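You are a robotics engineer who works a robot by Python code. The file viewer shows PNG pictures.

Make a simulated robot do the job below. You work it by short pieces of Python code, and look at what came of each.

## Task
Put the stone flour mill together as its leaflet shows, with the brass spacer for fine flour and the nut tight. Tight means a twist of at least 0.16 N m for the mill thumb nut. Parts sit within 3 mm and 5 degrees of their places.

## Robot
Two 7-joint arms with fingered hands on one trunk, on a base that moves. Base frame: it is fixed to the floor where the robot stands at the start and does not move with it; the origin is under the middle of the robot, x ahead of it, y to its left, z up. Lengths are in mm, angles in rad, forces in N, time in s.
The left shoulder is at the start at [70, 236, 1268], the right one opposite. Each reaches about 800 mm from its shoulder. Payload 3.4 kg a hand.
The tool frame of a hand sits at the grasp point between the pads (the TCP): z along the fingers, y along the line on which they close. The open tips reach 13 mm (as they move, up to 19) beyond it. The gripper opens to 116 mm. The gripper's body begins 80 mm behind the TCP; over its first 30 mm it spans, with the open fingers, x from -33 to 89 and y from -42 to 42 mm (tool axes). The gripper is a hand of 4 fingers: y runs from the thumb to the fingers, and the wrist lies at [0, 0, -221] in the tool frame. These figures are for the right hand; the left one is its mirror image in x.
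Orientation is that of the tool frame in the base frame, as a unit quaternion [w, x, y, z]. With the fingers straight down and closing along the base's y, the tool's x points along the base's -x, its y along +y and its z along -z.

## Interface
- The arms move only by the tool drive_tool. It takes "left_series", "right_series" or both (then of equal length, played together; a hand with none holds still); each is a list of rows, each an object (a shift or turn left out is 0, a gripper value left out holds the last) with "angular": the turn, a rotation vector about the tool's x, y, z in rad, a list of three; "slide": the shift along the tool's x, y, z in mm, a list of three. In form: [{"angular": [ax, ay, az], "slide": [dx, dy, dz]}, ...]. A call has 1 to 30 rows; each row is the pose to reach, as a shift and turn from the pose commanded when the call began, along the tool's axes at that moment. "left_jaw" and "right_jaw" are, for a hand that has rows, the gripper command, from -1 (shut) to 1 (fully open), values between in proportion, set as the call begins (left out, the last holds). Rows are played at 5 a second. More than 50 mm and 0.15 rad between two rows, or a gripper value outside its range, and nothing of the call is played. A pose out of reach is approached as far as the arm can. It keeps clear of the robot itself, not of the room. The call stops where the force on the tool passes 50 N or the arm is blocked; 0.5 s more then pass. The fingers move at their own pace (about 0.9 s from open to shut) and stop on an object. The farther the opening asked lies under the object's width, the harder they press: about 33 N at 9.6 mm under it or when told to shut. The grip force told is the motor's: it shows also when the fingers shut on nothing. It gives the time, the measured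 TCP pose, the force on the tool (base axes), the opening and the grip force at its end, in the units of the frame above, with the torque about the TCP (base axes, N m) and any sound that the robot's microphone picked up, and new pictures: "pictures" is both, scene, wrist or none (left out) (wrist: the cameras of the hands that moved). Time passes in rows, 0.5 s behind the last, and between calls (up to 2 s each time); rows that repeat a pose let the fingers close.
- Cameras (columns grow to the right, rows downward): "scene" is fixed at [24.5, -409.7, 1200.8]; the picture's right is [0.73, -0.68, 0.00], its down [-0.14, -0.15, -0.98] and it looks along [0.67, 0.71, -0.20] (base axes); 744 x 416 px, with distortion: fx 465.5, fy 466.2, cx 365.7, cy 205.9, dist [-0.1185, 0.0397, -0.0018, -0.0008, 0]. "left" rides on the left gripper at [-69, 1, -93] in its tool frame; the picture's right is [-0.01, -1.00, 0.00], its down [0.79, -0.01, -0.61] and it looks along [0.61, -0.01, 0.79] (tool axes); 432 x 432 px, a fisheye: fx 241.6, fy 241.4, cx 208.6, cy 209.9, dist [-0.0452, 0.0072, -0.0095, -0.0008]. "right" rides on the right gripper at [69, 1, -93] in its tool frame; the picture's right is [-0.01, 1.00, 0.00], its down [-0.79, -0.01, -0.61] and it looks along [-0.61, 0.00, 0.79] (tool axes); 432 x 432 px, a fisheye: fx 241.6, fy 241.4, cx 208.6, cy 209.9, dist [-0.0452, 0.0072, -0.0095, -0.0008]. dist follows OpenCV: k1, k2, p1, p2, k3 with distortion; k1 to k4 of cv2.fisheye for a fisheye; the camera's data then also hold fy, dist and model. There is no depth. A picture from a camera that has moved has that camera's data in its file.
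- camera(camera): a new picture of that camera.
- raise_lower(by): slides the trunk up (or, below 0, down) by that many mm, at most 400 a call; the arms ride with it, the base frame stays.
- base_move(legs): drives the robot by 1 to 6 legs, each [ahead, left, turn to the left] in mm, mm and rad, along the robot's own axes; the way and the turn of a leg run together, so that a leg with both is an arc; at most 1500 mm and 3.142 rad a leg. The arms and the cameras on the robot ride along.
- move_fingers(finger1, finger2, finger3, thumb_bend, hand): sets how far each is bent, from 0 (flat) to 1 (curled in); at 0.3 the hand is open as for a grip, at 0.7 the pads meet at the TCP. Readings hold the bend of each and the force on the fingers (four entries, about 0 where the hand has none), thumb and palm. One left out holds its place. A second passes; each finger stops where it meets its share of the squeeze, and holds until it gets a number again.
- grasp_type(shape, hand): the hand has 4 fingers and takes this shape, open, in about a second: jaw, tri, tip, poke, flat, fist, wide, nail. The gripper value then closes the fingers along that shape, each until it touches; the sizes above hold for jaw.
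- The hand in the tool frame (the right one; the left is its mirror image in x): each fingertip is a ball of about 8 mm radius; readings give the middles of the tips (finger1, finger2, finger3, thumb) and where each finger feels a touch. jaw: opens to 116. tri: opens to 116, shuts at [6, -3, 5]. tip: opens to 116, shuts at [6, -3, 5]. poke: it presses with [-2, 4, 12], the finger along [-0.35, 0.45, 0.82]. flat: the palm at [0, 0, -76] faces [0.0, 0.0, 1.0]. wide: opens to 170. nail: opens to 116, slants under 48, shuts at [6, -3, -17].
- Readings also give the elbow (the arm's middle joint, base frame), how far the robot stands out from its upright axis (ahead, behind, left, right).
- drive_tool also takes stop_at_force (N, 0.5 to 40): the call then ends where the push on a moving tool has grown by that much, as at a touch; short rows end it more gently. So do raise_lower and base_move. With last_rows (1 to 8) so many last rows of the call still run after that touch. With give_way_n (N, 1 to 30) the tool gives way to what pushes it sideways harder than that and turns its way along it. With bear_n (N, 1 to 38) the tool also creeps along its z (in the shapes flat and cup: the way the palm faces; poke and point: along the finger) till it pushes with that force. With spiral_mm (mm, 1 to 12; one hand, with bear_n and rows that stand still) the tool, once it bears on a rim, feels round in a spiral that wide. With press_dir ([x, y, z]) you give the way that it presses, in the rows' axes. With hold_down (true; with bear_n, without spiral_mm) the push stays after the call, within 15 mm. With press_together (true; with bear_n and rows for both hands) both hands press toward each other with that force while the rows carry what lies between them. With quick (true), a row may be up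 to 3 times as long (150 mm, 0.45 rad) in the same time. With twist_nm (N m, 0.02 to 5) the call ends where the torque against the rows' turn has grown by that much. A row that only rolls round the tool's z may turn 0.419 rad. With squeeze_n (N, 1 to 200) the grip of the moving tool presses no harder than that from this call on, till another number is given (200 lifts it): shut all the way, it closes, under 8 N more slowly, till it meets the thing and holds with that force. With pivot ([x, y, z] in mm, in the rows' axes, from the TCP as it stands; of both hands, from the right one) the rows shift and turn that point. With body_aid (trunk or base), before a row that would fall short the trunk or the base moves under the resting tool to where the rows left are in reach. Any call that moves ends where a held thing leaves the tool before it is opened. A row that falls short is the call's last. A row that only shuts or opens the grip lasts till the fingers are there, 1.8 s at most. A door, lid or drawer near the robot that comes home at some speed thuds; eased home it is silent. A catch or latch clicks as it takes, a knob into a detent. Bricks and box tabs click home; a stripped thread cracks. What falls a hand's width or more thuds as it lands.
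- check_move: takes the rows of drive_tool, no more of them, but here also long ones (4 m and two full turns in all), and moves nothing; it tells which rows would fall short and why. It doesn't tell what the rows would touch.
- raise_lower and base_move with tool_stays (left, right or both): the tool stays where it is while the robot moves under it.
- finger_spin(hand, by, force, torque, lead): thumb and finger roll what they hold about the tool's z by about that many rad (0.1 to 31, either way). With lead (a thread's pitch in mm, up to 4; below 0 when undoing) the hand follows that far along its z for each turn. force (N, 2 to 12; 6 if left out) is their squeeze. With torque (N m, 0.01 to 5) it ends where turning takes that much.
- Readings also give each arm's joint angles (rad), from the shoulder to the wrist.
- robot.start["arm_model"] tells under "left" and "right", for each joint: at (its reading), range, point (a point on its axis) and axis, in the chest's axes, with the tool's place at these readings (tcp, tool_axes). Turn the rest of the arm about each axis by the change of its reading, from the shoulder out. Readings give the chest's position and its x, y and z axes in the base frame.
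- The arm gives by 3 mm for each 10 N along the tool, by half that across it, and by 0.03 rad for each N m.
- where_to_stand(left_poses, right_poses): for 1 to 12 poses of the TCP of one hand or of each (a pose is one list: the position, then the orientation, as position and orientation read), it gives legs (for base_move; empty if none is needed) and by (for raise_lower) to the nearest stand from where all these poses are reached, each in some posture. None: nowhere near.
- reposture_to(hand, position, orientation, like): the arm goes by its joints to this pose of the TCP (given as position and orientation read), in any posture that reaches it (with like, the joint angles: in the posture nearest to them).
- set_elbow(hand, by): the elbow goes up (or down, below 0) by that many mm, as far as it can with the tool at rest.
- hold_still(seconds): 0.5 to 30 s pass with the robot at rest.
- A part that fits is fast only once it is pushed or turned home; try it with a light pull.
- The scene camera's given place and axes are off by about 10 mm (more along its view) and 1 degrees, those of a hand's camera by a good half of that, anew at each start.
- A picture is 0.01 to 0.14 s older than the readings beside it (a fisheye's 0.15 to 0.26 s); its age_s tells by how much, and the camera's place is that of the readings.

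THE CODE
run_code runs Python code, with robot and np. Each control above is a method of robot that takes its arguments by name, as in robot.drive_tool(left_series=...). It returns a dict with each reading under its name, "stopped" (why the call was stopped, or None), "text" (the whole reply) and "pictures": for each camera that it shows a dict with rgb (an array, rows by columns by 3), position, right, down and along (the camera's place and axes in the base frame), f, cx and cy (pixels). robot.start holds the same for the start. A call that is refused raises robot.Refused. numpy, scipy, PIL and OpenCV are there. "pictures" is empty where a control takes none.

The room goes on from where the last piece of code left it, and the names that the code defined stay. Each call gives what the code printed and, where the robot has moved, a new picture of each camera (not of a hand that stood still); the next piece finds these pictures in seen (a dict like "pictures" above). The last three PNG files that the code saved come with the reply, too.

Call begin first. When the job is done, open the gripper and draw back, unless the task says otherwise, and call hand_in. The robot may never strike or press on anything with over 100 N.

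Request:
begin()

```text
The code runs in /workdir/runs/start0.
t: 0.0
left_position: [424.7, 299.2, 1185.6]
left_orientation: [0.0, 0.0, 1.0, 0.0]
left_ft_force: [0.1, 0.1, 0.7]
left_torque: [-0.01, 0.01, 0.02]
left_grip_width: 115.9
left_finger_force: 0.1
left_shape: jaw
left_bend: [0.3, 0.3, 0.3, 0.3]
left_finger forces: [0.0, 0.0, 0.0, 0.0, 0.1, 0.0]
left_fingertips: [[-19.6, 66.5, 4.9], [19.3, 65.8, 5.1], [18.9, -66.5, 4.8], [-19.3, -65.5, 4.8]]
left_joint angles: [-0.363, 2.213, 0.543, 1.895, -0.977, 1.468, -0.986]
left_elbow: [156.3, 444.5, 1424.9]
right_position: [484.9, -73.0, 1255.6]
right_orientation: [-0.001, 0.001, 1.0, -0.001]
right_ft_force: [-0.1, 0.7, 0.3]
right_torque: [-0.04, -0.02, 0.0]
right_grip_width: 116.0
right_finger_force: 0.2
right_shape: jaw
right_bend: [0.3, 0.3, 0.3, 0.3]
right_finger forces: [0.0, 0.1, 0.1, 0.0, 0.0, 0.1]
right_fingertips: [[19.0, 66.7, 5.1], [-19.1, 65.5, 4.7], [-19.3, -66.0, 4.6], [18.5, -66.4, 4.4]]
right_joint angles: [2.344, 0.305, -2.016, 1.337, -0.831, 1.609, 2.447]
right_elbow: [268.6, -295.4, 1448.5]
trunk travel left (down, up): [-775.0, 165.0]
robot x, y, heading: [-0.8, 1.5, 0.001]
stands out: [535.0, 263.0, 525.0, 368.0]
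chest position: [3.9, 1.4, 1268.9]
chest axes: [[1.0, 0.0, -0.0026], [0.0, 1.0, -0.0009], [0.0026, 0.0009, 1.0]]
at 0 s; pictures: scene, right, left
```

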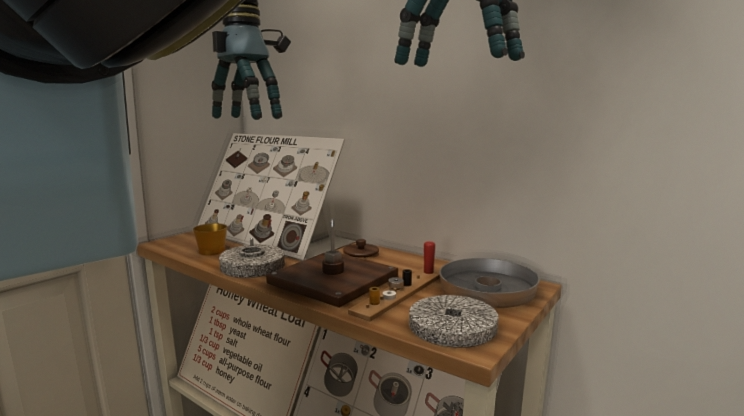

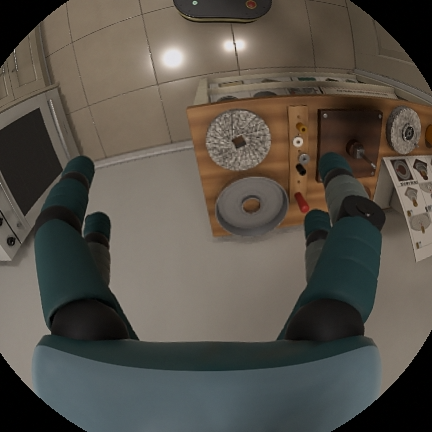

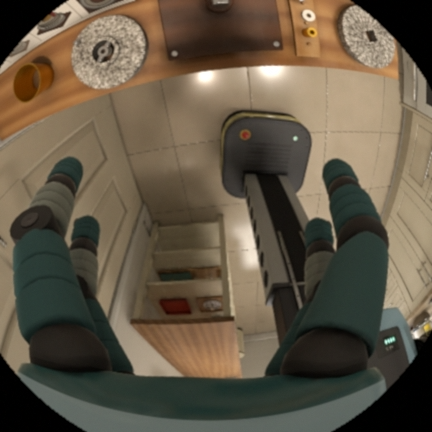

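```python
import numpy as np, cv2, json
from PIL import Image
s=robot.start
print(s.keys())
for k,v in s['pictures'].items():
    print(k,{a:(b if a!='rgb' else b.shape) for a,b in v.items()})
print(s['arm_model'])
im=s['pictures']['scene']['rgb']
Image.fromarray(im[120:400,130:570]).resize((1760,1120),Image.LANCZOS).save('a.png')
Image.fromarray(im[125:270,190:350]).resize((1280,1160),Image.LANCZOS).save('b.png')
```

```text
dict_keys(['stopped', 'text', 't', 'left_position', 'left_orientation', 'left_ft_force', 'left_torque', 'left_grip_width', 'left_finger_force', 'left_shape', 'left_bend', 'left_finger forces', 'left_fingertips', 'left_joint angles', 'left_elbow', 'right_position', 'right_orientation', 'right_ft_force', 'right_torque', 'right_grip_width', 'right_finger_force', 'right_shape', 'right_bend', 'right_finger forces', 'right_fingertips', 'right_joint angles', 'right_elbow', 'trunk travel left (down, up)', 'robot x, y, heading', 'stands out', 'chest position', 'chest axes', 'pictures', 'arm_model'])
scene {'position': array([  24.5, -409.7, 1200.8]), 'right': array([ 0.73  , -0.6835,  0.    ]), 'down': array([-0.14  , -0.1495, -0.9788]), 'along': array([ 0.669 ,  0.7145, -0.2048]), 'f': 465.5, 'cx': 365.7, 'cy': 205.9, 'fy': 466.2, 'dist': array([-0.1185,  0.0397, -0.0018, -0.0008,  0.    ]), 'model': 'radial', 'age_s': 0.113, 'rgb': (416, 744, 3)}
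right {'position': array([ 416.5,  -73. , 1349.7]), 'right': array([ 9.1e-03,  1.0e+00, -8.0e-04]), 'down': array([ 0.7963, -0.0068,  0.6048]), 'along': array([ 0.6048, -0.0061, -0.7964]), 'f': 241.6, 'cx': 208.6, 'cy': 209.9, 'fy': 241.4, 'dist': array([-0.0452,  0.0072, -0.0095, -0.0008]), 'model': 'fisheye', 'age_s': 0.232, 'rgb': (432, 432, 3)}
left {'position': array([ 494.9,  302. , 1280.8]), 'right': array([ 0.0085, -1.    ,  0.0023]), 'down': array([-0.7942, -0.0053,  0.6077]), 'along': array([-0.6076, -0.007 , -0.7942]), 'f': 241.6, 'cx': 208.6, 'cy': 209.9, 'fy': 241.4, 'dist': array([-0.0452,  0.0072, -0.0095, -0.0008]), 'model': 'fisheye', 'age_s': 0.204, 'rgb': (432, 432, 3)}
{'left': {'at': [-0.36338, 2.21343, 0.54227, 1.89543, -0.97791, 1.46782, -0.98611], 'range': [[-1.15192, 2.96706], [-0.40143, 2.56563], [-2.56563, 2.56563], [0.03491, 2.51327], [-2.86234, 2.86234], [-2.00713, 2.00713], [-3.00197, 3.00197]], 'point': [[66.7, 168.1, 0.4], [66.7, 235.0, 0.5], [84.1, 300.6, 46.5], [151.8, 444.9, 156.4], [246.8, 410.6, 162.7], [418.2, 297.4, 142.2], [418.4, 297.5, 87.2]], 'axis': [[0.0, -1.0, -0.0009], [0.9356, 0.0003, -0.3531], [-0.2116, -0.8001, -0.5614], [0.2407, 0.514, -0.8233], [-0.8303, 0.5483, 0.0997], [0.5514, 0.8343, 0.0034], [-0.0046, -0.0011, 1.0]], 'slides': [False, False, False, False, False, False, False], 'tcp': [419.2, 297.6, -79.2], 'tool_axes': [[-1.0, -0.0007, -0.0046], [-0.0007, 1.0, 0.0011], [0.0046, 0.0011, -1.0]]}, 'right': {'at': [2.34345, 0.30526, -2.01533, 1.33622, -0.83008, 1.60954, 2.44643], 'range': [[-1.15192, 2.96706], [-0.40143, 2.56563], [-2.56563, 2.56563], [0.03491, 2.51327], [-2.86234, 2.86234], [-2.00713, 2.00713], [-3.00197, 3.00197]], 'point': [[66.7, -170.3, 0.1], [66.7, -237.2, 0.1], [122.6, -261.9, 54.8], [267.2, -294.9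, 179.2], [345.0, -234.5, 202.7], [477.0, -76.1, 211.3], [477.3, -76.0, 156.3]], 'axis': [[0.0, -1.0, -0.0009], [0.6999, 0.0006, -0.7142], [0.6812, -0.3011, 0.6673], [-0.5396, 0.4096, 0.7356], [0.6396, 0.7676, 0.0418], [-0.7682, 0.6403, -0.0025], [0.0039, 0.0007, -1.0]], 'slides': [False, False, False, False, False, False, False], 'tcp': [477.9, -75.9, -10.1], 'tool_axes': [[-1.0, -0.0004, -0.0039], [-0.0004, 1.0, 0.0007], [0.0039, 0.0007, -1.0]]}}
at 0 s; pictures: a.png, b.png
```

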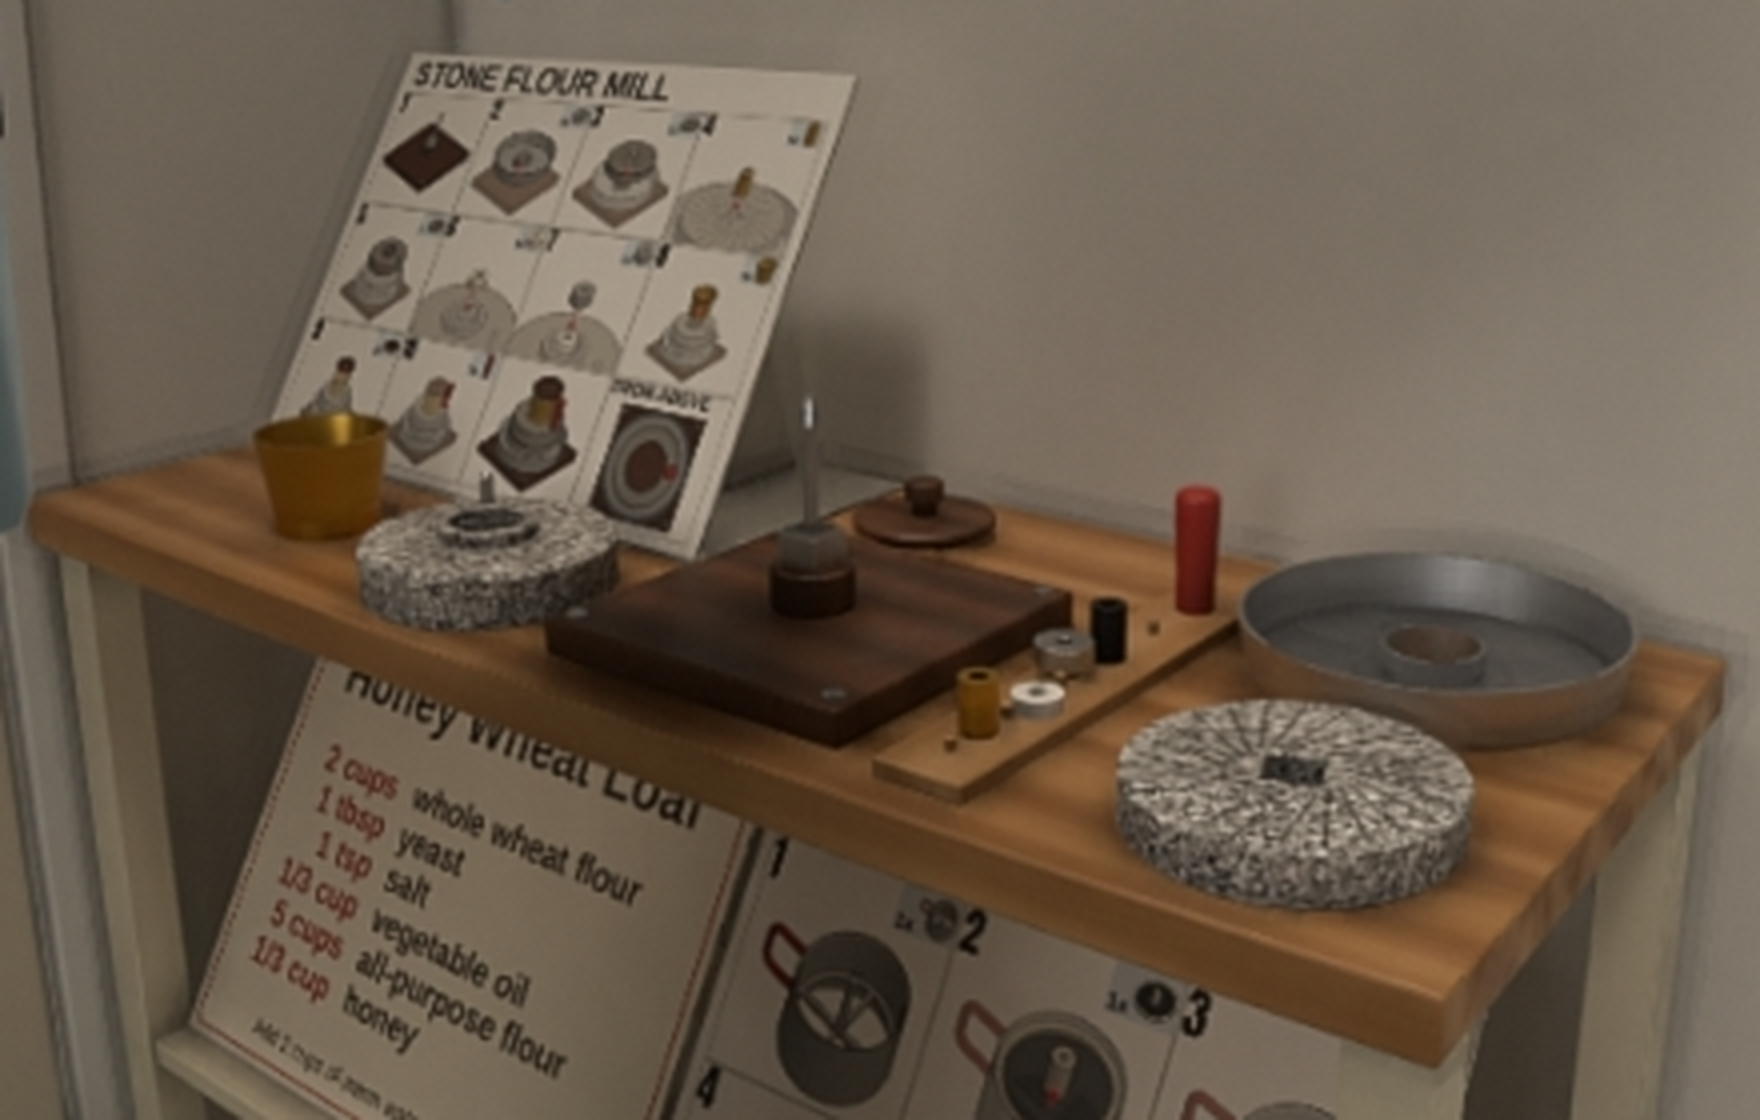

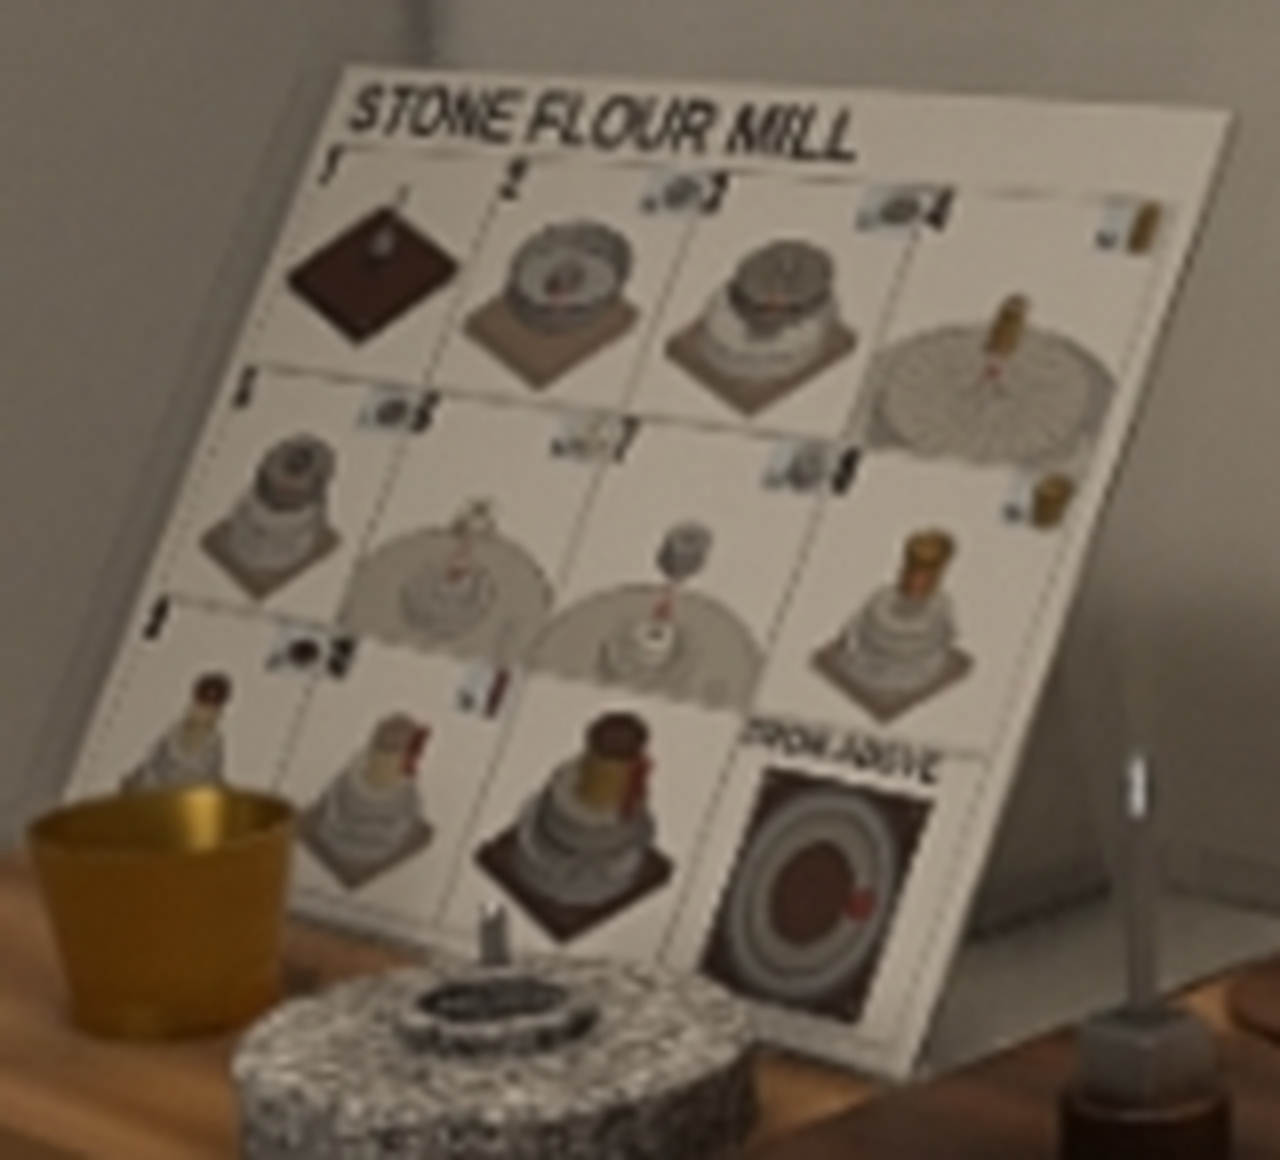

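```python
from scipy.spatial.transform import Rotation as Rot
def camR(p): return np.array([p['right'],p['down'],p['along']],float).T
def KK(p): return np.array([[p['f'],0,p['cx']],[0,p.get('fy',p['f']),p['cy']],[0,0,1.]])
def ray(p,uv):
    uv=np.array(uv,float).reshape(-1,1,2)
    if p['model']=='fisheye':
        x=(uv[:,0,0]-p['cx'])/p['f']; y=(uv[:,0,1]-p['cy'])/p['fy']
        td=np.hypot(x,y); th=td.copy(); k=p['dist']
        for _ in range(30):
            f=th*(1+k[0]*th**2+k[1]*th**4+k[2]*th**6+k[3]*th**8)-td
            df=1+3*k[0]*th**2+5*k[1]*th**4+7*k[2]*th**6+9*k[3]*th**8
            th=th-f/df
        sc=np.sin(th)/np.maximum(td,1e-9)
        d=np.stack([x*sc,y*sc,np.cos(th)],1)
    else:
        n=cv2.undistortPoints(uv,KK(p),np.array(p['dist'],float)).reshape(-1,2)
        d=np.c_[n,np.ones(len(n))]
    d=d@camR(p).T
    d/=np.linalg.norm(d,axis=1,keepdims=True)
    return d if len(d)>1 else d[0]
def proj(p,X):
    X=np.array(X,float).reshape(-1,3)
    c=(X-p['position'])@np.linalg.inv(camR(p)).T
    if p['model']=='fisheye':
        r=np.hypot(c[:,0],c[:,1]); th=np.arctan2(r,c[:,2]); k=p['dist']
        td=th*(1+k[0]*th**2+k[1]*th**4+k[2]*th**6+k[3]*th**8)
        uv=np.stack([p['cx']+p['f']*td*c[:,0]/np.maximum(r,1e-9),p['cy']+p['fy']*td*c[:,1]/np.maximum(r,1e-9)],1)
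    else:
        uv=cv2.projectPoints(c,np.zeros(3),np.zeros(3),KK(p),np.array(p['dist'],float))[0].reshape(-1,2)
    return uv if len(uv)>1 else uv[0]
def tri(*obs):
    A=np.zeros((3,3));b=np.zeros(3)
    for p,uv in obs:
        d=ray(p,uv);M=np.eye(3)-np.outer(d,d);A+=M;b+=M@p['position']
    X=np.linalg.solve(A,b)
    return X.round(1),[round(float(np.linalg.norm(proj(p,X)-uv)),1) for p,uv in obs]
def onz(p,uv,z):
    d=ray(p,uv); d=np.atleast_2d(d)
    X=p['position']+d*((z-p['position'][2])/d[:,2])[:,None]
    return X if len(X)>1 else X[0]
def crop(p,box,scale,name,gain=1.0,grid=20):
    im=p['rgb'] if isinstance(p,dict) else p
    x0,y0,x1,y1=box
    a=np.clip(im[y0:y1,x0:x1].astype(float)*gain,0,255).astype(np.uint8)
    a=cv2.resize(a,None,fx=scale,fy=scale,interpolation=cv2.INTER_CUBIC)
    if grid:
        for x in range((x0//grid+1)*grid,x1,grid):
            X=int((x-x0+0.5)*scale); cv2.line(a,(X,0),(X,8),(255,255,0),1); cv2.putText(a,str(x),(X-12,22),0,0.42,(255,255,0),1)
        for y in range((y0//grid+1)*grid,y1,grid):
            Y=int((y-y0+0.5)*scale); cv2.line(a,(0,Y),(8,Y),(255,255,0),1); cv2.putText(a,str(y),(10,Y+4),0,0.42,(255,255,0),1)
    if name: Image.fromarray(a).save(name)
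    return a
S0=s['pictures']['scene'];R0=s['pictures']['right'];L0=s['pictures']['left']
print('bed',tri((S0,(453,312)),(R0,(238,143)),(L0,(372,36))))
print('pan',tri((S0,(488,280)),(R0,(251,204))))
print('brass',tri((S0,(374.5,289)),(R0,(301,125)),(L0,(311,32))))
print('white',tri((S0,(389,293)),(R0,(298,142)),(L0,(309,15))))
print('runner',tri((S0,(252,250)),(R0,(409,130)),(L0,(104,50))))
print('screw',tri((S0,(338,293)),(R0,(325,115)),(L0,(276,44))))
crop(R0,(170,70,432,270),5,'a.png',1.3)
crop(L0,(0,0,432,150),4,'b.png',1.3)
```

```text
bed (array([598.4,  -6.9, 880.1]), [3.1, 3.4, 2.0])
pan (array([747.4,  25.6, 890. ]), [1.0, 0.8])
brass (array([554.4, 128.9, 887.7]), [4.9, 5.9, 4.7])
white (array([594. , 130.1, 872.5]), [3.6, 3.6, 2.2])
runner (array([513.9, 468.5, 889. ]), [5.1, 4.7, 4.6])
screw (array([522.9, 187.6, 873.8]), [4.2, 4.2, 2.6])
at 0 s; pictures: a.png, b.png
```

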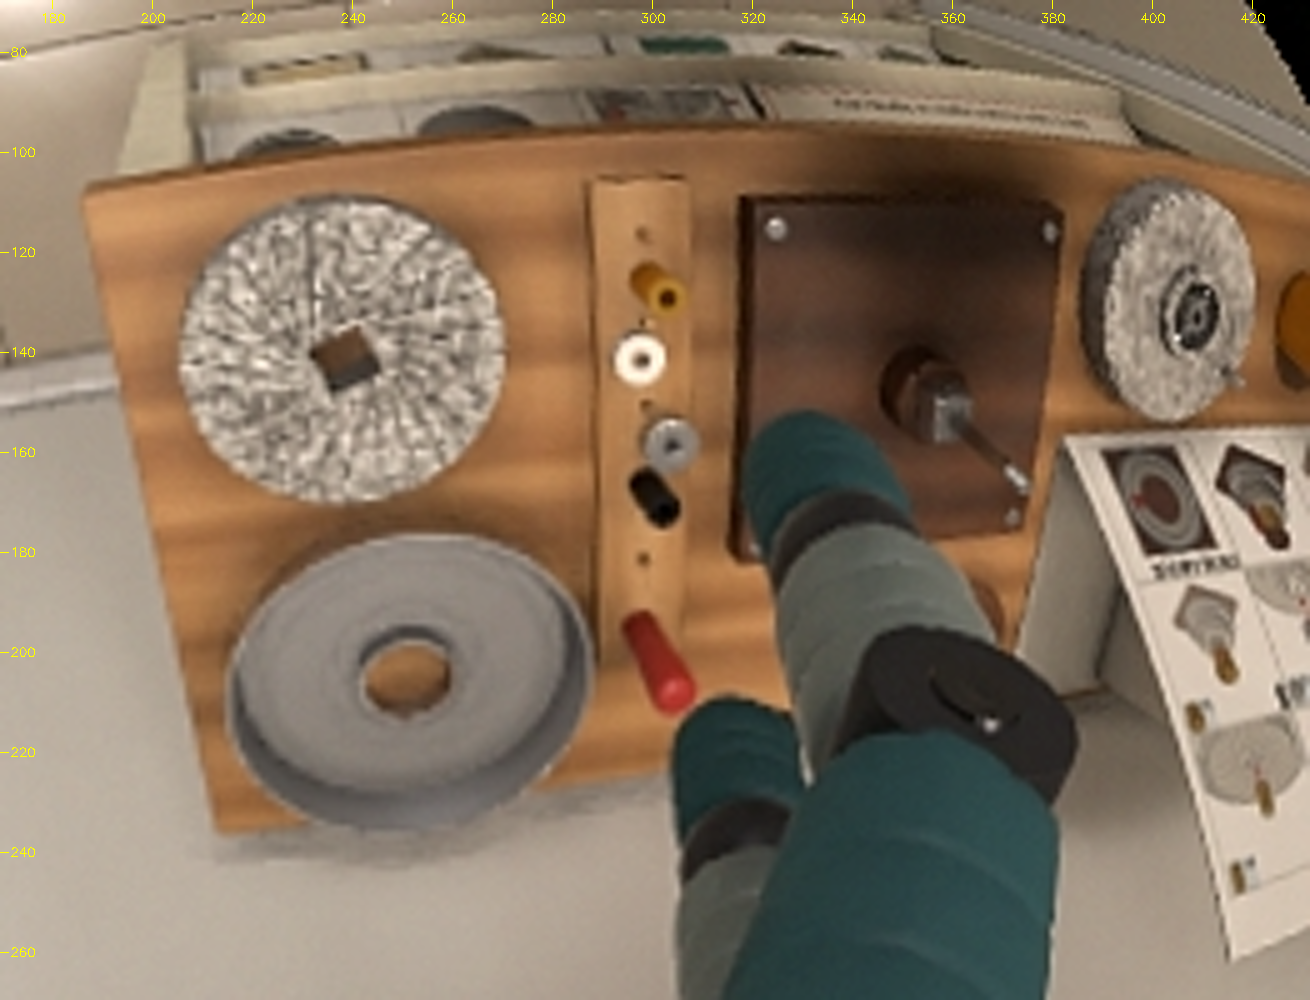

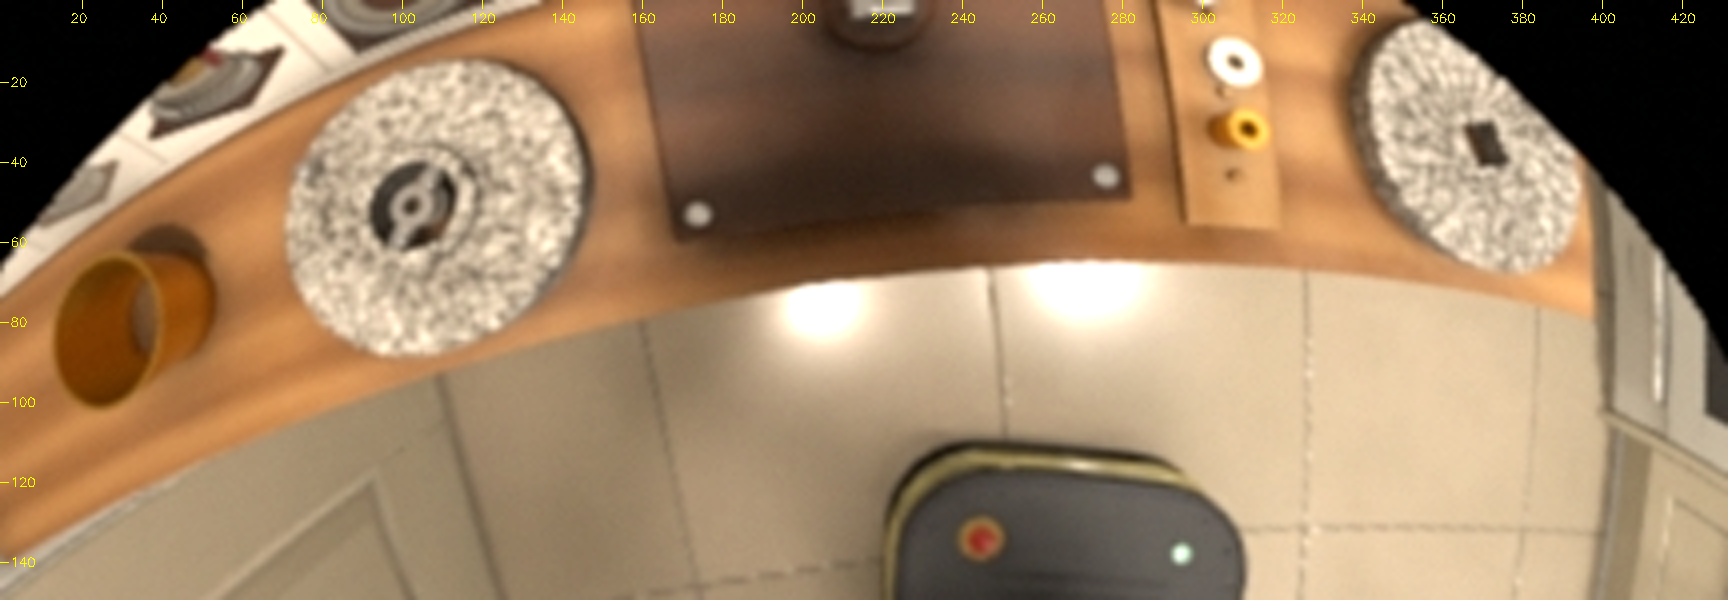

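```python
print('leaf BR',tri((S0,(304,259)),(R0,(382,157))))
print('leaf TR',tri((S0,(344,139)),(R0,(415,261))))
print('table FR',tri((S0,(491,369)),(R0,(187,107))))
print('table BR',tri((S0,(561,285)),(R0,(213,236))))
print('spindle top',tri((S0,(332,219)),(R0,(375,168))))
print('lid knob',tri((S0,(361,241)),(R0,(366,213))))
print('handle top',tri((S0,(429.5,243)),(R0,(305,208))))
print('hopper top',tri((S0,(210,227)),(L0,(26,82))))
print('edge',onz(L0,[(100,93),(200,71),(300,65),(390,77)],855).round())
print('base front',onz(L0,[(240,110),(290,112),(222,130),(311,135)],200).round(),onz(L0,[(240,110),(290,112),(222,130),(311,135)],100).round())
print('leaf TL', onz(S0,(233,134),1100), 'BL',onz(S0,(195,228),857))
print(robot.where_to_stand(right_poses=[[600,290,1000,0,0,1,0],[747,25,900,0,0,1,0],[598,-7,880,0,0,1,0]],left_poses=[[600,290,1000,0,0,1,0],[514,468,880,0,0,1,0],[740,330,880,0,0,1,0]])['text'])
```

```text
leaf BR (array([601.1, 391.4, 873.1]), [4.6, 3.3])
leaf TR (array([ 726.4,  395.9, 1129.5]), [5.1, 4.4])
table FR (array([ 525.8, -119.5,  860. ]), [1.1, 0.7])
table BR (array([867.7, -64.4, 871.5]), [0.8, 0.5])
spindle top (array([581.8, 268.3, 989.3]), [4.7, 3.9])
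lid knob (array([783.5, 401.6, 878. ]), [4.6, 3.5])
handle top (array([719. , 142.5, 942.9]), [2.1, 1.8])
hopper top (array([498.8, 640.9, 916.3]), [4.1, 5.3])
edge [[441. 502. 855.]
 [466. 315. 855.]
 [493. 140. 855.]
 [526. -82. 855.]]
base front [[ 239.  155.  200.]
 [ 249.  -84.  200.]
 [ 137.  234.  200.]
 [ 142. -215.  200.]] [[ 215.  141.  100.]
 [ 226. -120.  100.]
 [ 104.  228.  100.]
 [ 110. -262.  100.]]
leaf TL [ 950.06984914 1391.3043608  1100.        ] BL [556.73194615 901.48222093 857.        ]
legs: [[225.0, 75.0, 0.0], [0.0, 0.0, 0.262]]
by: -100.0
at 0 s; pictures: scene
```

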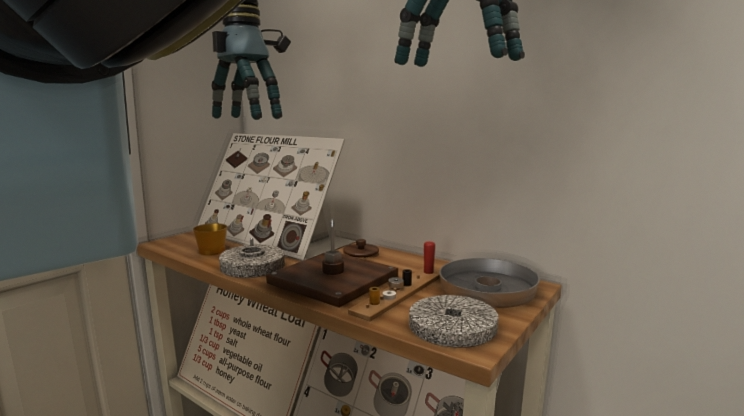

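```python
print(onz(S0,(138,246),860))
r=robot.base_move(legs=[[170,150,0],[0,0,0.137]])
print(r['text'])
```

```text
[362.47243666 810.42156595 860.        ]
t: 3.1
left_position: [551.6, 505.7, 1186.8]
left_orientation: [-0.001, -0.07, 0.998, -0.001]
left_ft_force: [0.5, -0.3, -0.5]
left_torque: [-0.03, 0.0, 0.0]
left_grip_width: 115.9
left_finger_force: 0.0
left_shape: jaw
left_bend: [0.3, 0.3, 0.3, 0.3]
left_finger forces: [0.1, 0.1, 0.0, 0.0, 0.0, 0.1]
left_fingertips: [[-19.6, 66.5, 4.9], [19.3, 65.8, 5.1], [18.9, -66.5, 4.8], [-19.3, -65.5, 4.8]]
left_joint angles: [-0.365, 2.213, 0.543, 1.895, -0.977, 1.468, -0.986]
left_elbow: [265.8, 615.6, 1426.1]
right_position: [661.1, 145.4, 1254.5]
right_orientation: [-0.001, -0.069, 0.998, -0.001]
right_ft_force: [-0.2, 0.2, -0.5]
right_torque: [0.04, 0.0, 0.02]
right_grip_width: 116.0
right_finger_force: 0.0
right_shape: jaw
right_bend: [0.3, 0.3, 0.3, 0.3]
right_finger forces: [0.0, 0.1, 0.1, 0.0, 0.1, 0.1]
right_fingertips: [[19.0, 66.7, 5.1], [-19.1, 65.5, 4.7], [-19.3, -66.0, 4.6], [18.5, -66.4, 4.4]]
right_joint angles: [2.342, 0.305, -2.016, 1.335, -0.829, 1.611, 2.447]
right_elbow: [479.5, -102.2, 1445.2]
trunk travel left (down, up): [-775.0, 165.0]
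robot x, y, heading: [169.6, 151.5, 0.139]
stands out: [534.0, 263.0, 524.0, 368.0]
chest position: [174.8, 151.6, 1268.2]
chest axes: [[0.9904, 0.138, -0.0024], [-0.138, 0.9904, -0.0003], [0.0024, 0.0007, 1.0]]
at 3 s; pictures: scene, right, left
```

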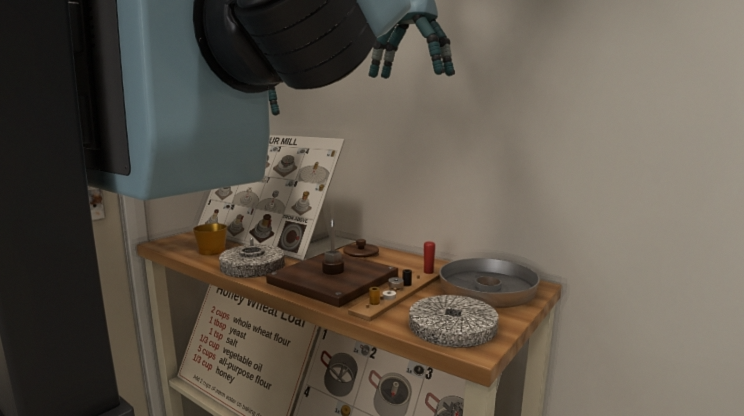

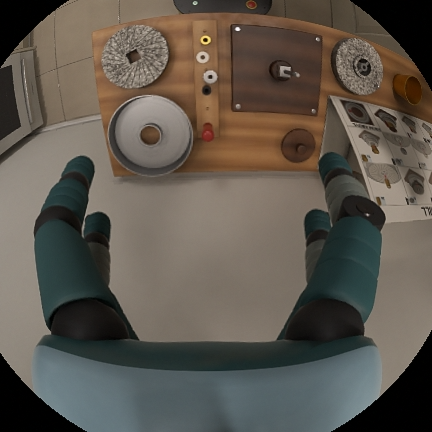

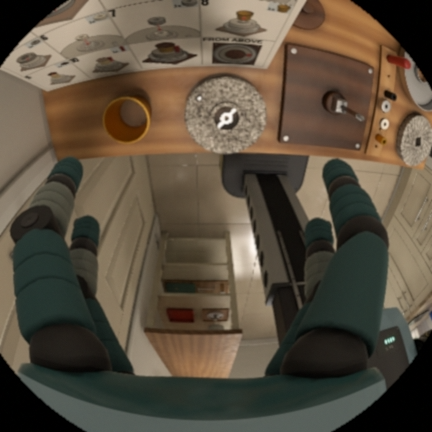

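```python
st={}
def upd(r):
    for k,v in r.items():
        if k not in('pictures','text'): st[k]=v
    return r
upd(r)
PIC=[]
def keep(p,hand,tag=''):
    p=dict(p);p['hand']=hand;p['tag']=tag
    if hand!='scene':
        p['tcp']=P(hand).copy();p['R']=Rm(hand).copy()
    PIC.append(p);return p
def q2R(q): return Rot.from_quat([q[1],q[2],q[3],q[0]]).as_matrix()
def R2q(R):
    q=Rot.from_matrix(R).as_quat();return [q[3],q[0],q[1],q[2]]
def P(h): return np.array(st[h+'_position'],float)
def Rm(h): return q2R(st[h+'_orientation'])
R_DOWN=np.diag([-1.,1,-1])
TH=0.139
def Rz(a): return Rot.from_rotvec([0,0,a]).as_matrix()
def ori(yaw,tilt=0,roll=0):
    # tilt>0: fingers lean toward heading 'yaw'
    return Rz(yaw)@Rot.from_rotvec([0,-tilt,0]).as_matrix()@Rot.from_rotvec([roll,0,0]).as_matrix()@R_DOWN
def rows_to(h,way,step=30,astep=0.12):
    p0=P(h);R0_=Rm(h);rows=[];pc=p0;Rc=R0_
    for p,R in way:
        p=pc if p is None else np.array(p,float); R=Rc if R is None else R
        rv=Rot.from_matrix(Rc.T@R).as_rotvec()
        n=max(1,int(np.ceil(max(np.linalg.norm(p-pc)/step,np.linalg.norm(rv)/astep))))
        for i in range(1,n+1):
            pi=pc+(p-pc)*i/n;Ri=Rc@Rot.from_rotvec(rv*i/n).as_matrix()
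            rows.append({'slide':(R0_.T@(pi-p0)).tolist(),'angular':Rot.from_matrix(R0_.T@Ri).as_rotvec().tolist()})
        pc=p;Rc=R
    return rows
def brief(r,h):
    R=Rm(h);yaw=np.arctan2(-R[0,1],R[1,1])
    print(h,'t',r.get('t'),'stop',r.get('stopped'),'p',st[h+'_position'],'yaw %.3f'%yaw,'z',R[:,2].round(3),'F',st[h+'_ft_force'],'T',st[h+'_torque'],'w',st[h+'_grip_width'],'g',st[h+'_finger_force'])
    known=('left_','right_','t:','trunk travel','robot x','stands out','chest ','at ')
    for l in r['text'].split('\n'):
        if not l.startswith(known): print('   >>',l)
def go(h,p=None,R=None,way=None,step=30,astep=0.12,jaw=None,hold=0,quiet=False,**kw):
    rows=rows_to(h,way or [(p,R)],step,astep)
    rows+= [rows[-1]]*hold
    assert len(rows)<=30,len(rows)
    a={h+'_series':rows}
    if jaw is not None:a[h+'_jaw']=jaw
    r=upd(robot.drive_tool(**a,**kw))
    if not quiet or r['stopped']: brief(r,h)
    return r
def chk(h,p=None,R=None,way=None,step=45,astep=0.14):
    r=robot.check_move(**{h+'_series':rows_to(h,way or [(p,R)],step,astep)});print(r['text']);return r
def snap(h,tag=''):
    r=robot.camera(camera=h);upd(r)
    return keep(r['pictures'][h],h,tag)
def arm(h): print(h,st[h+'_joint angles'],'elbow',st[h+'_elbow'],'chest',st['chest position'],'out',st['stands out'])
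R1=keep(seen['right'],'right');L1=keep(seen['left'],'left')
print(seen['right']['position'],seen['left']['position'])
chk('left',way=[((520,505,1190),ori(TH+1.5)),((520,505,1190),ori(TH+3.14)),((530,510,1060),ori(TH+3.14,-0.35))])
chk('left',way=[((520,505,1190),ori(TH-1.5)),((520,505,1190),ori(TH-3.14)),((530,510,1060),ori(TH-3.14,-0.35))])
chk('left',way=[((560,505,1100),ori(TH,1.2))])
```

```text
[ 593.1  136.2 1348.4] [ 618.4  517.1 1280.5]
every row is in reach
left fingertips at the last pose, as now bent (base frame): [[521.0, 443.0, 1049.0], [557.0, 447.0, 1062.0], [539.0, 578.0, 1062.0], [504.0, 573.0, 1049.0]]
left hand would fall short: row 17, 18, 19, 20, 21, 22, 23, 24, 25, 26 (row 17: joint 1, 7 at its end (1 is at the shoulder); short by 2.0 mm and 0.07 rad; another posture of the arm reaches the last pose; with body_aid the robot looks for a place from which the rows are in reach)
left fingertips at the last pose, as now bent (base frame): [[522.0, 443.0, 1049.0], [557.0, 447.0, 1062.0], [539.0, 578.0, 1062.0], [503.0, 573.0, 1049.0]]
left hand would fall short: row 6, 7, 8, 9 (row 6: joint 4 at its end (1 is at the shoulder); short by 10.0 mm and 0.14 rad; the last pose is in reach with the trunk moved by 100.0 mm; with body_aid the robot looks for a place from which the rows are in reach)
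left fingertips at the last pose, as now bent (base frame): [[561.0, 572.0, 1116.0], [547.0, 570.0, 1081.0], [565.0, 439.0, 1080.0], [579.0, 441.0, 1116.0]]
at 3 s; pictures: scene
```

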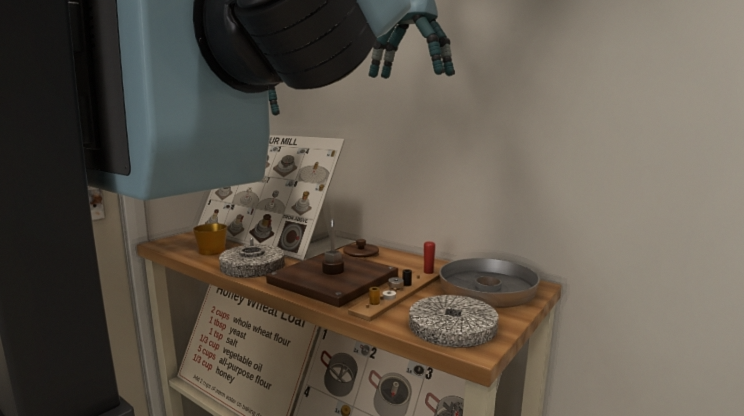

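```python
go('left',way=[((520,505,1190),ori(TH+1.5)),((520,505,1190),ori(TH+3.14))],astep=0.14);arm('left')
go('left',(540,520,1080),ori(TH+3.14,-0.35));arm('left')
p=snap('left')
im=cv2.rotate(p['rgb'],cv2.ROTATE_180)
crop(im,(0,60,432,432),3,'a.png',1.2,grid=0)
```

```text
left t 8.4 stop None p [519.7, 506.2, 1189.9] yaw -3.008 z [ 0.  0. -1.] F [0.0, -0.7, -0.3] T [0.02, -0.01, 0.0] w 115.9 g 0.0
   >> left joints allow a turn about the tool's z of: [5.236, -1.047]
left [-0.11, 2.32, 0.274, 2.018, -0.845, 1.358, 2.082] elbow [229.4, 594.5, 1457.7] chest [174.7, 152.1, 1268.7] out [535.0, 263.0, 509.0, 368.0]
left t 10.3 stop None p [539.6, 520.5, 1078.3] yaw -3.002 z [ 0.34   0.046 -0.939] F [-1.1, -0.4, -0.9] T [0.01, -0.04, 0.01] w 115.9 g 0.0
   >> left joints allow a turn about the tool's z of: [5.411, -0.698]
left [-0.051, 2.227, -0.075, 2.344, -1.44, 0.78, 2.403] elbow [215.5, 616.0, 1432.2] chest [174.1, 153.8, 1267.8] out [535.0, 263.0, 533.0, 367.0]
at 10 s; pictures: scene, left, a.png
```

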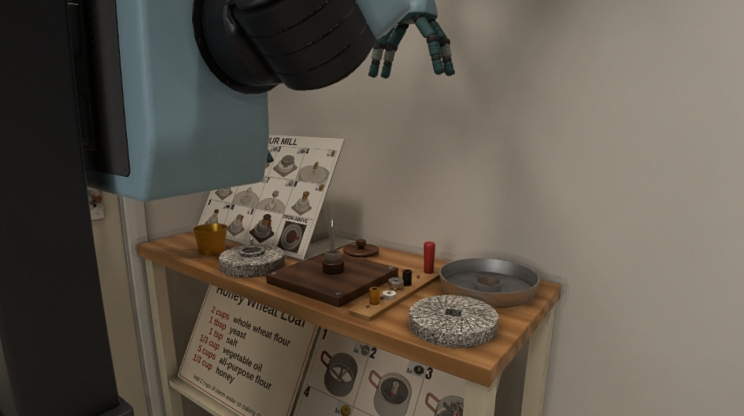

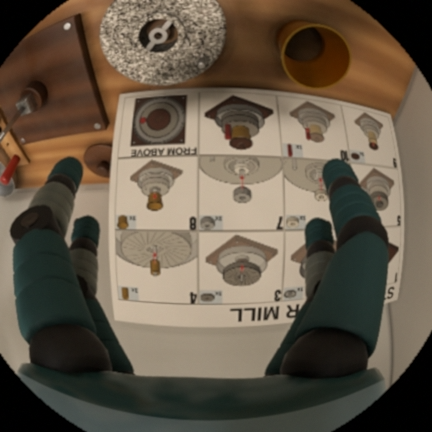

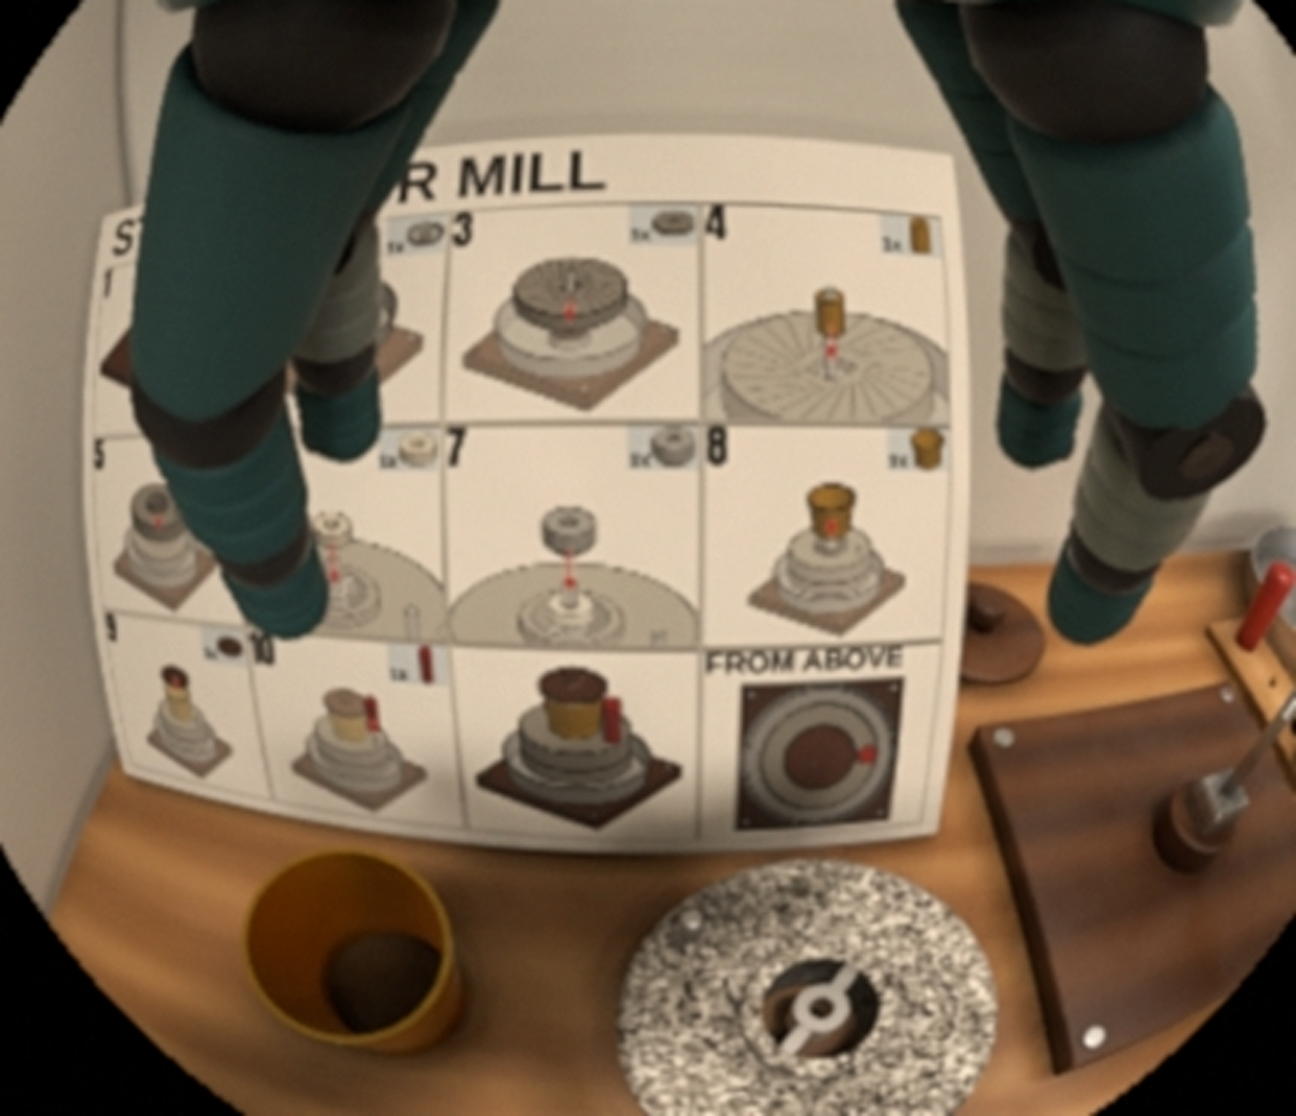

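```python
go('left',(560,585,1050),ori(TH+3.14+0.1,-0.35));arm('left')
p=snap('left')
im=cv2.rotate(p['rgb'],cv2.ROTATE_180)
crop(im,(60,60,400,400),4,'a.png',1.2,grid=0)
```

```text
left t 11.5 stop None p [559.0, 583.5, 1052.6] yaw -2.909 z [ 0.335  0.081 -0.939] F [0.0, 1.0, -0.2] T [-0.01, -0.04, -0.02] w 115.9 g 0.1
   >> left joints allow a turn about the tool's z of: [5.236, -0.873]
left [-0.14, 2.164, -0.148, 2.168, -1.484, 0.74, 2.339] elbow [223.6, 627.7, 1412.1] chest [174.1, 154.0, 1267.9] out [535.0, 263.0, 542.0, 367.0]
at 12 s; pictures: scene, left, a.png
```

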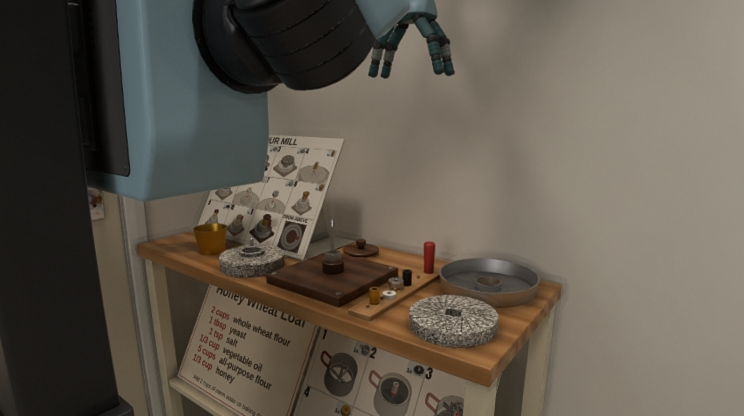

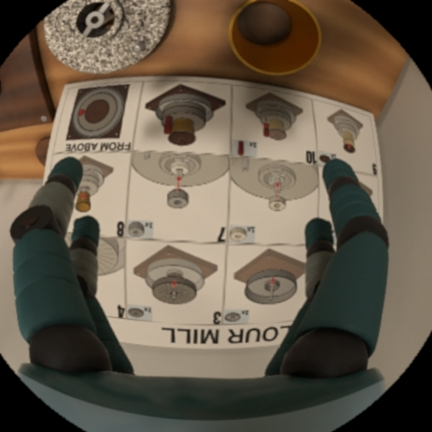

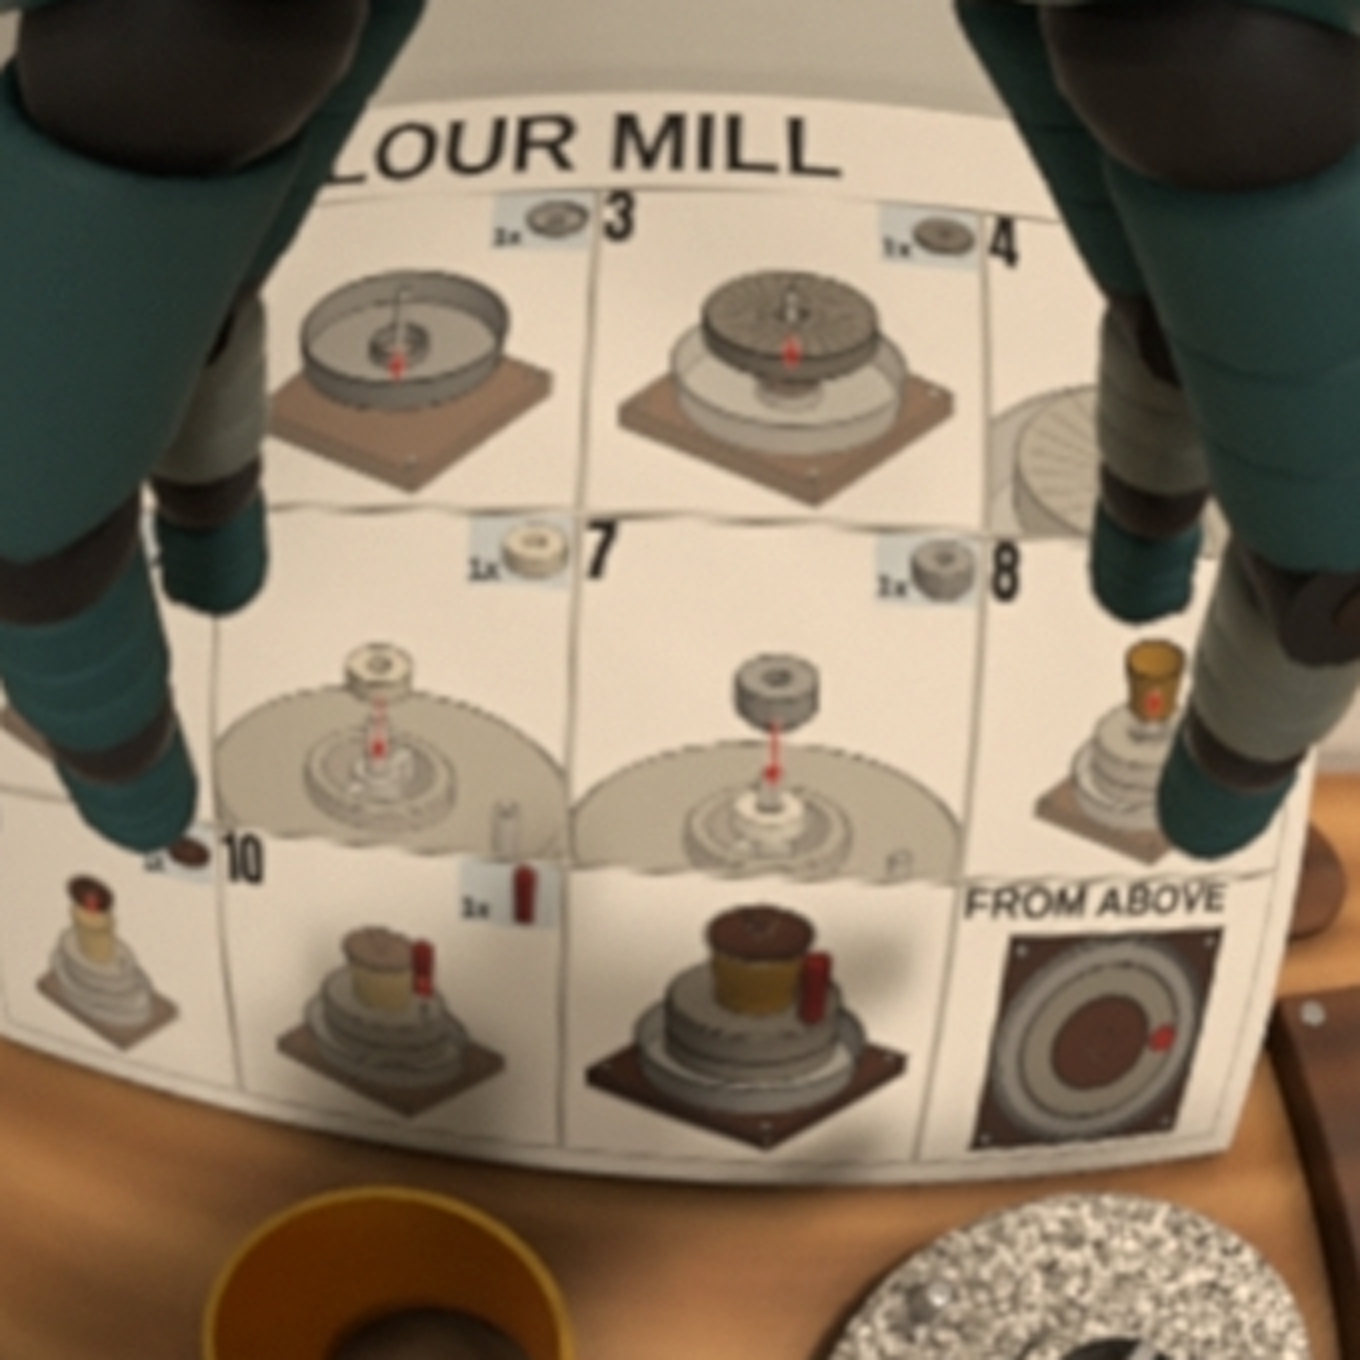

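```python
go('left',(480,560,1180),ori(TH+3.14));arm('left')
chk('right',way=[((600,150,1120),ori(TH)),((560,260,1100),ori(TH)),((560,230,1100),ori(TH+0.9)),((590,275,900),ori(TH+0.9)),((590,275,900),ori(TH))])
go('right',(600,150,1120),ori(TH));arm('right')
A=[snap('right')]
go('right',(560,260,1090),ori(TH));arm('right')
A.append(snap('right'))
crop(A[0],(0,0,432,300),3,'a.png',1.2)
crop(A[1],(0,0,432,300),3,'b.png',1.2)
```

```text
left t 13.3 stop None p [481.3, 560.0, 1179.5] yaw -3.002 z [ 0.002  0.    -1.   ] F [0.4, 0.1, 0.7] T [-0.02, 0.0, 0.01] w 115.9 g 0.0
   >> left joints allow a turn about the tool's z of: [5.061, -1.222]
left [0.162, 2.243, -0.031, 2.077, -0.913, 1.388, 1.953] elbow [178.4, 611.1, 1440.7] chest [173.8, 153.9, 1267.8] out [535.0, 263.0, 527.0, 367.0]
every row is in reach
right fingertips at the last pose, as now bent (base frame): [[561.0, 337.0, 896.0], [599.0, 342.0, 896.0], [617.0, 211.0, 896.0], [579.0, 206.0, 896.0]]
right t 15.2 stop None p [598.5, 150.6, 1119.9] yaw 0.140 z [-0.002 -0.002 -1.   ] F [0.2, 0.3, 0.1] T [0.01, 0.01, 0.03] w 116.0 g 0.1
   >> right joints allow a turn about the tool's z of: [0.698, -5.76]
right [2.272, 0.393, -2.11, 1.822, -0.974, 1.243, 2.717] elbow [491.5, -124.2, 1425.1] chest [173.8, 153.9, 1267.8] out [471.0, 263.0, 527.0, 385.0]
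right t 16.6 stop None p [560.0, 259.1, 1091.6] yaw 0.138 z [ 0.002 -0.002 -1.   ] F [0.3, -0.2, 0.4] T [0.02, -0.03, 0.01] w 116.0 g 0.0
   >> right joints allow a turn about the tool's z of: [0.524, -5.934]
right [2.176, 0.042, -2.032, 1.634, -0.944, 1.18, 2.892] elbow [502.1, -23.4, 1412.1] chest [173.0, 154.4, 1267.2] out [443.0, 263.0, 528.0, 299.0]
at 17 s; pictures: scene, right, left, a.png, b.png
```

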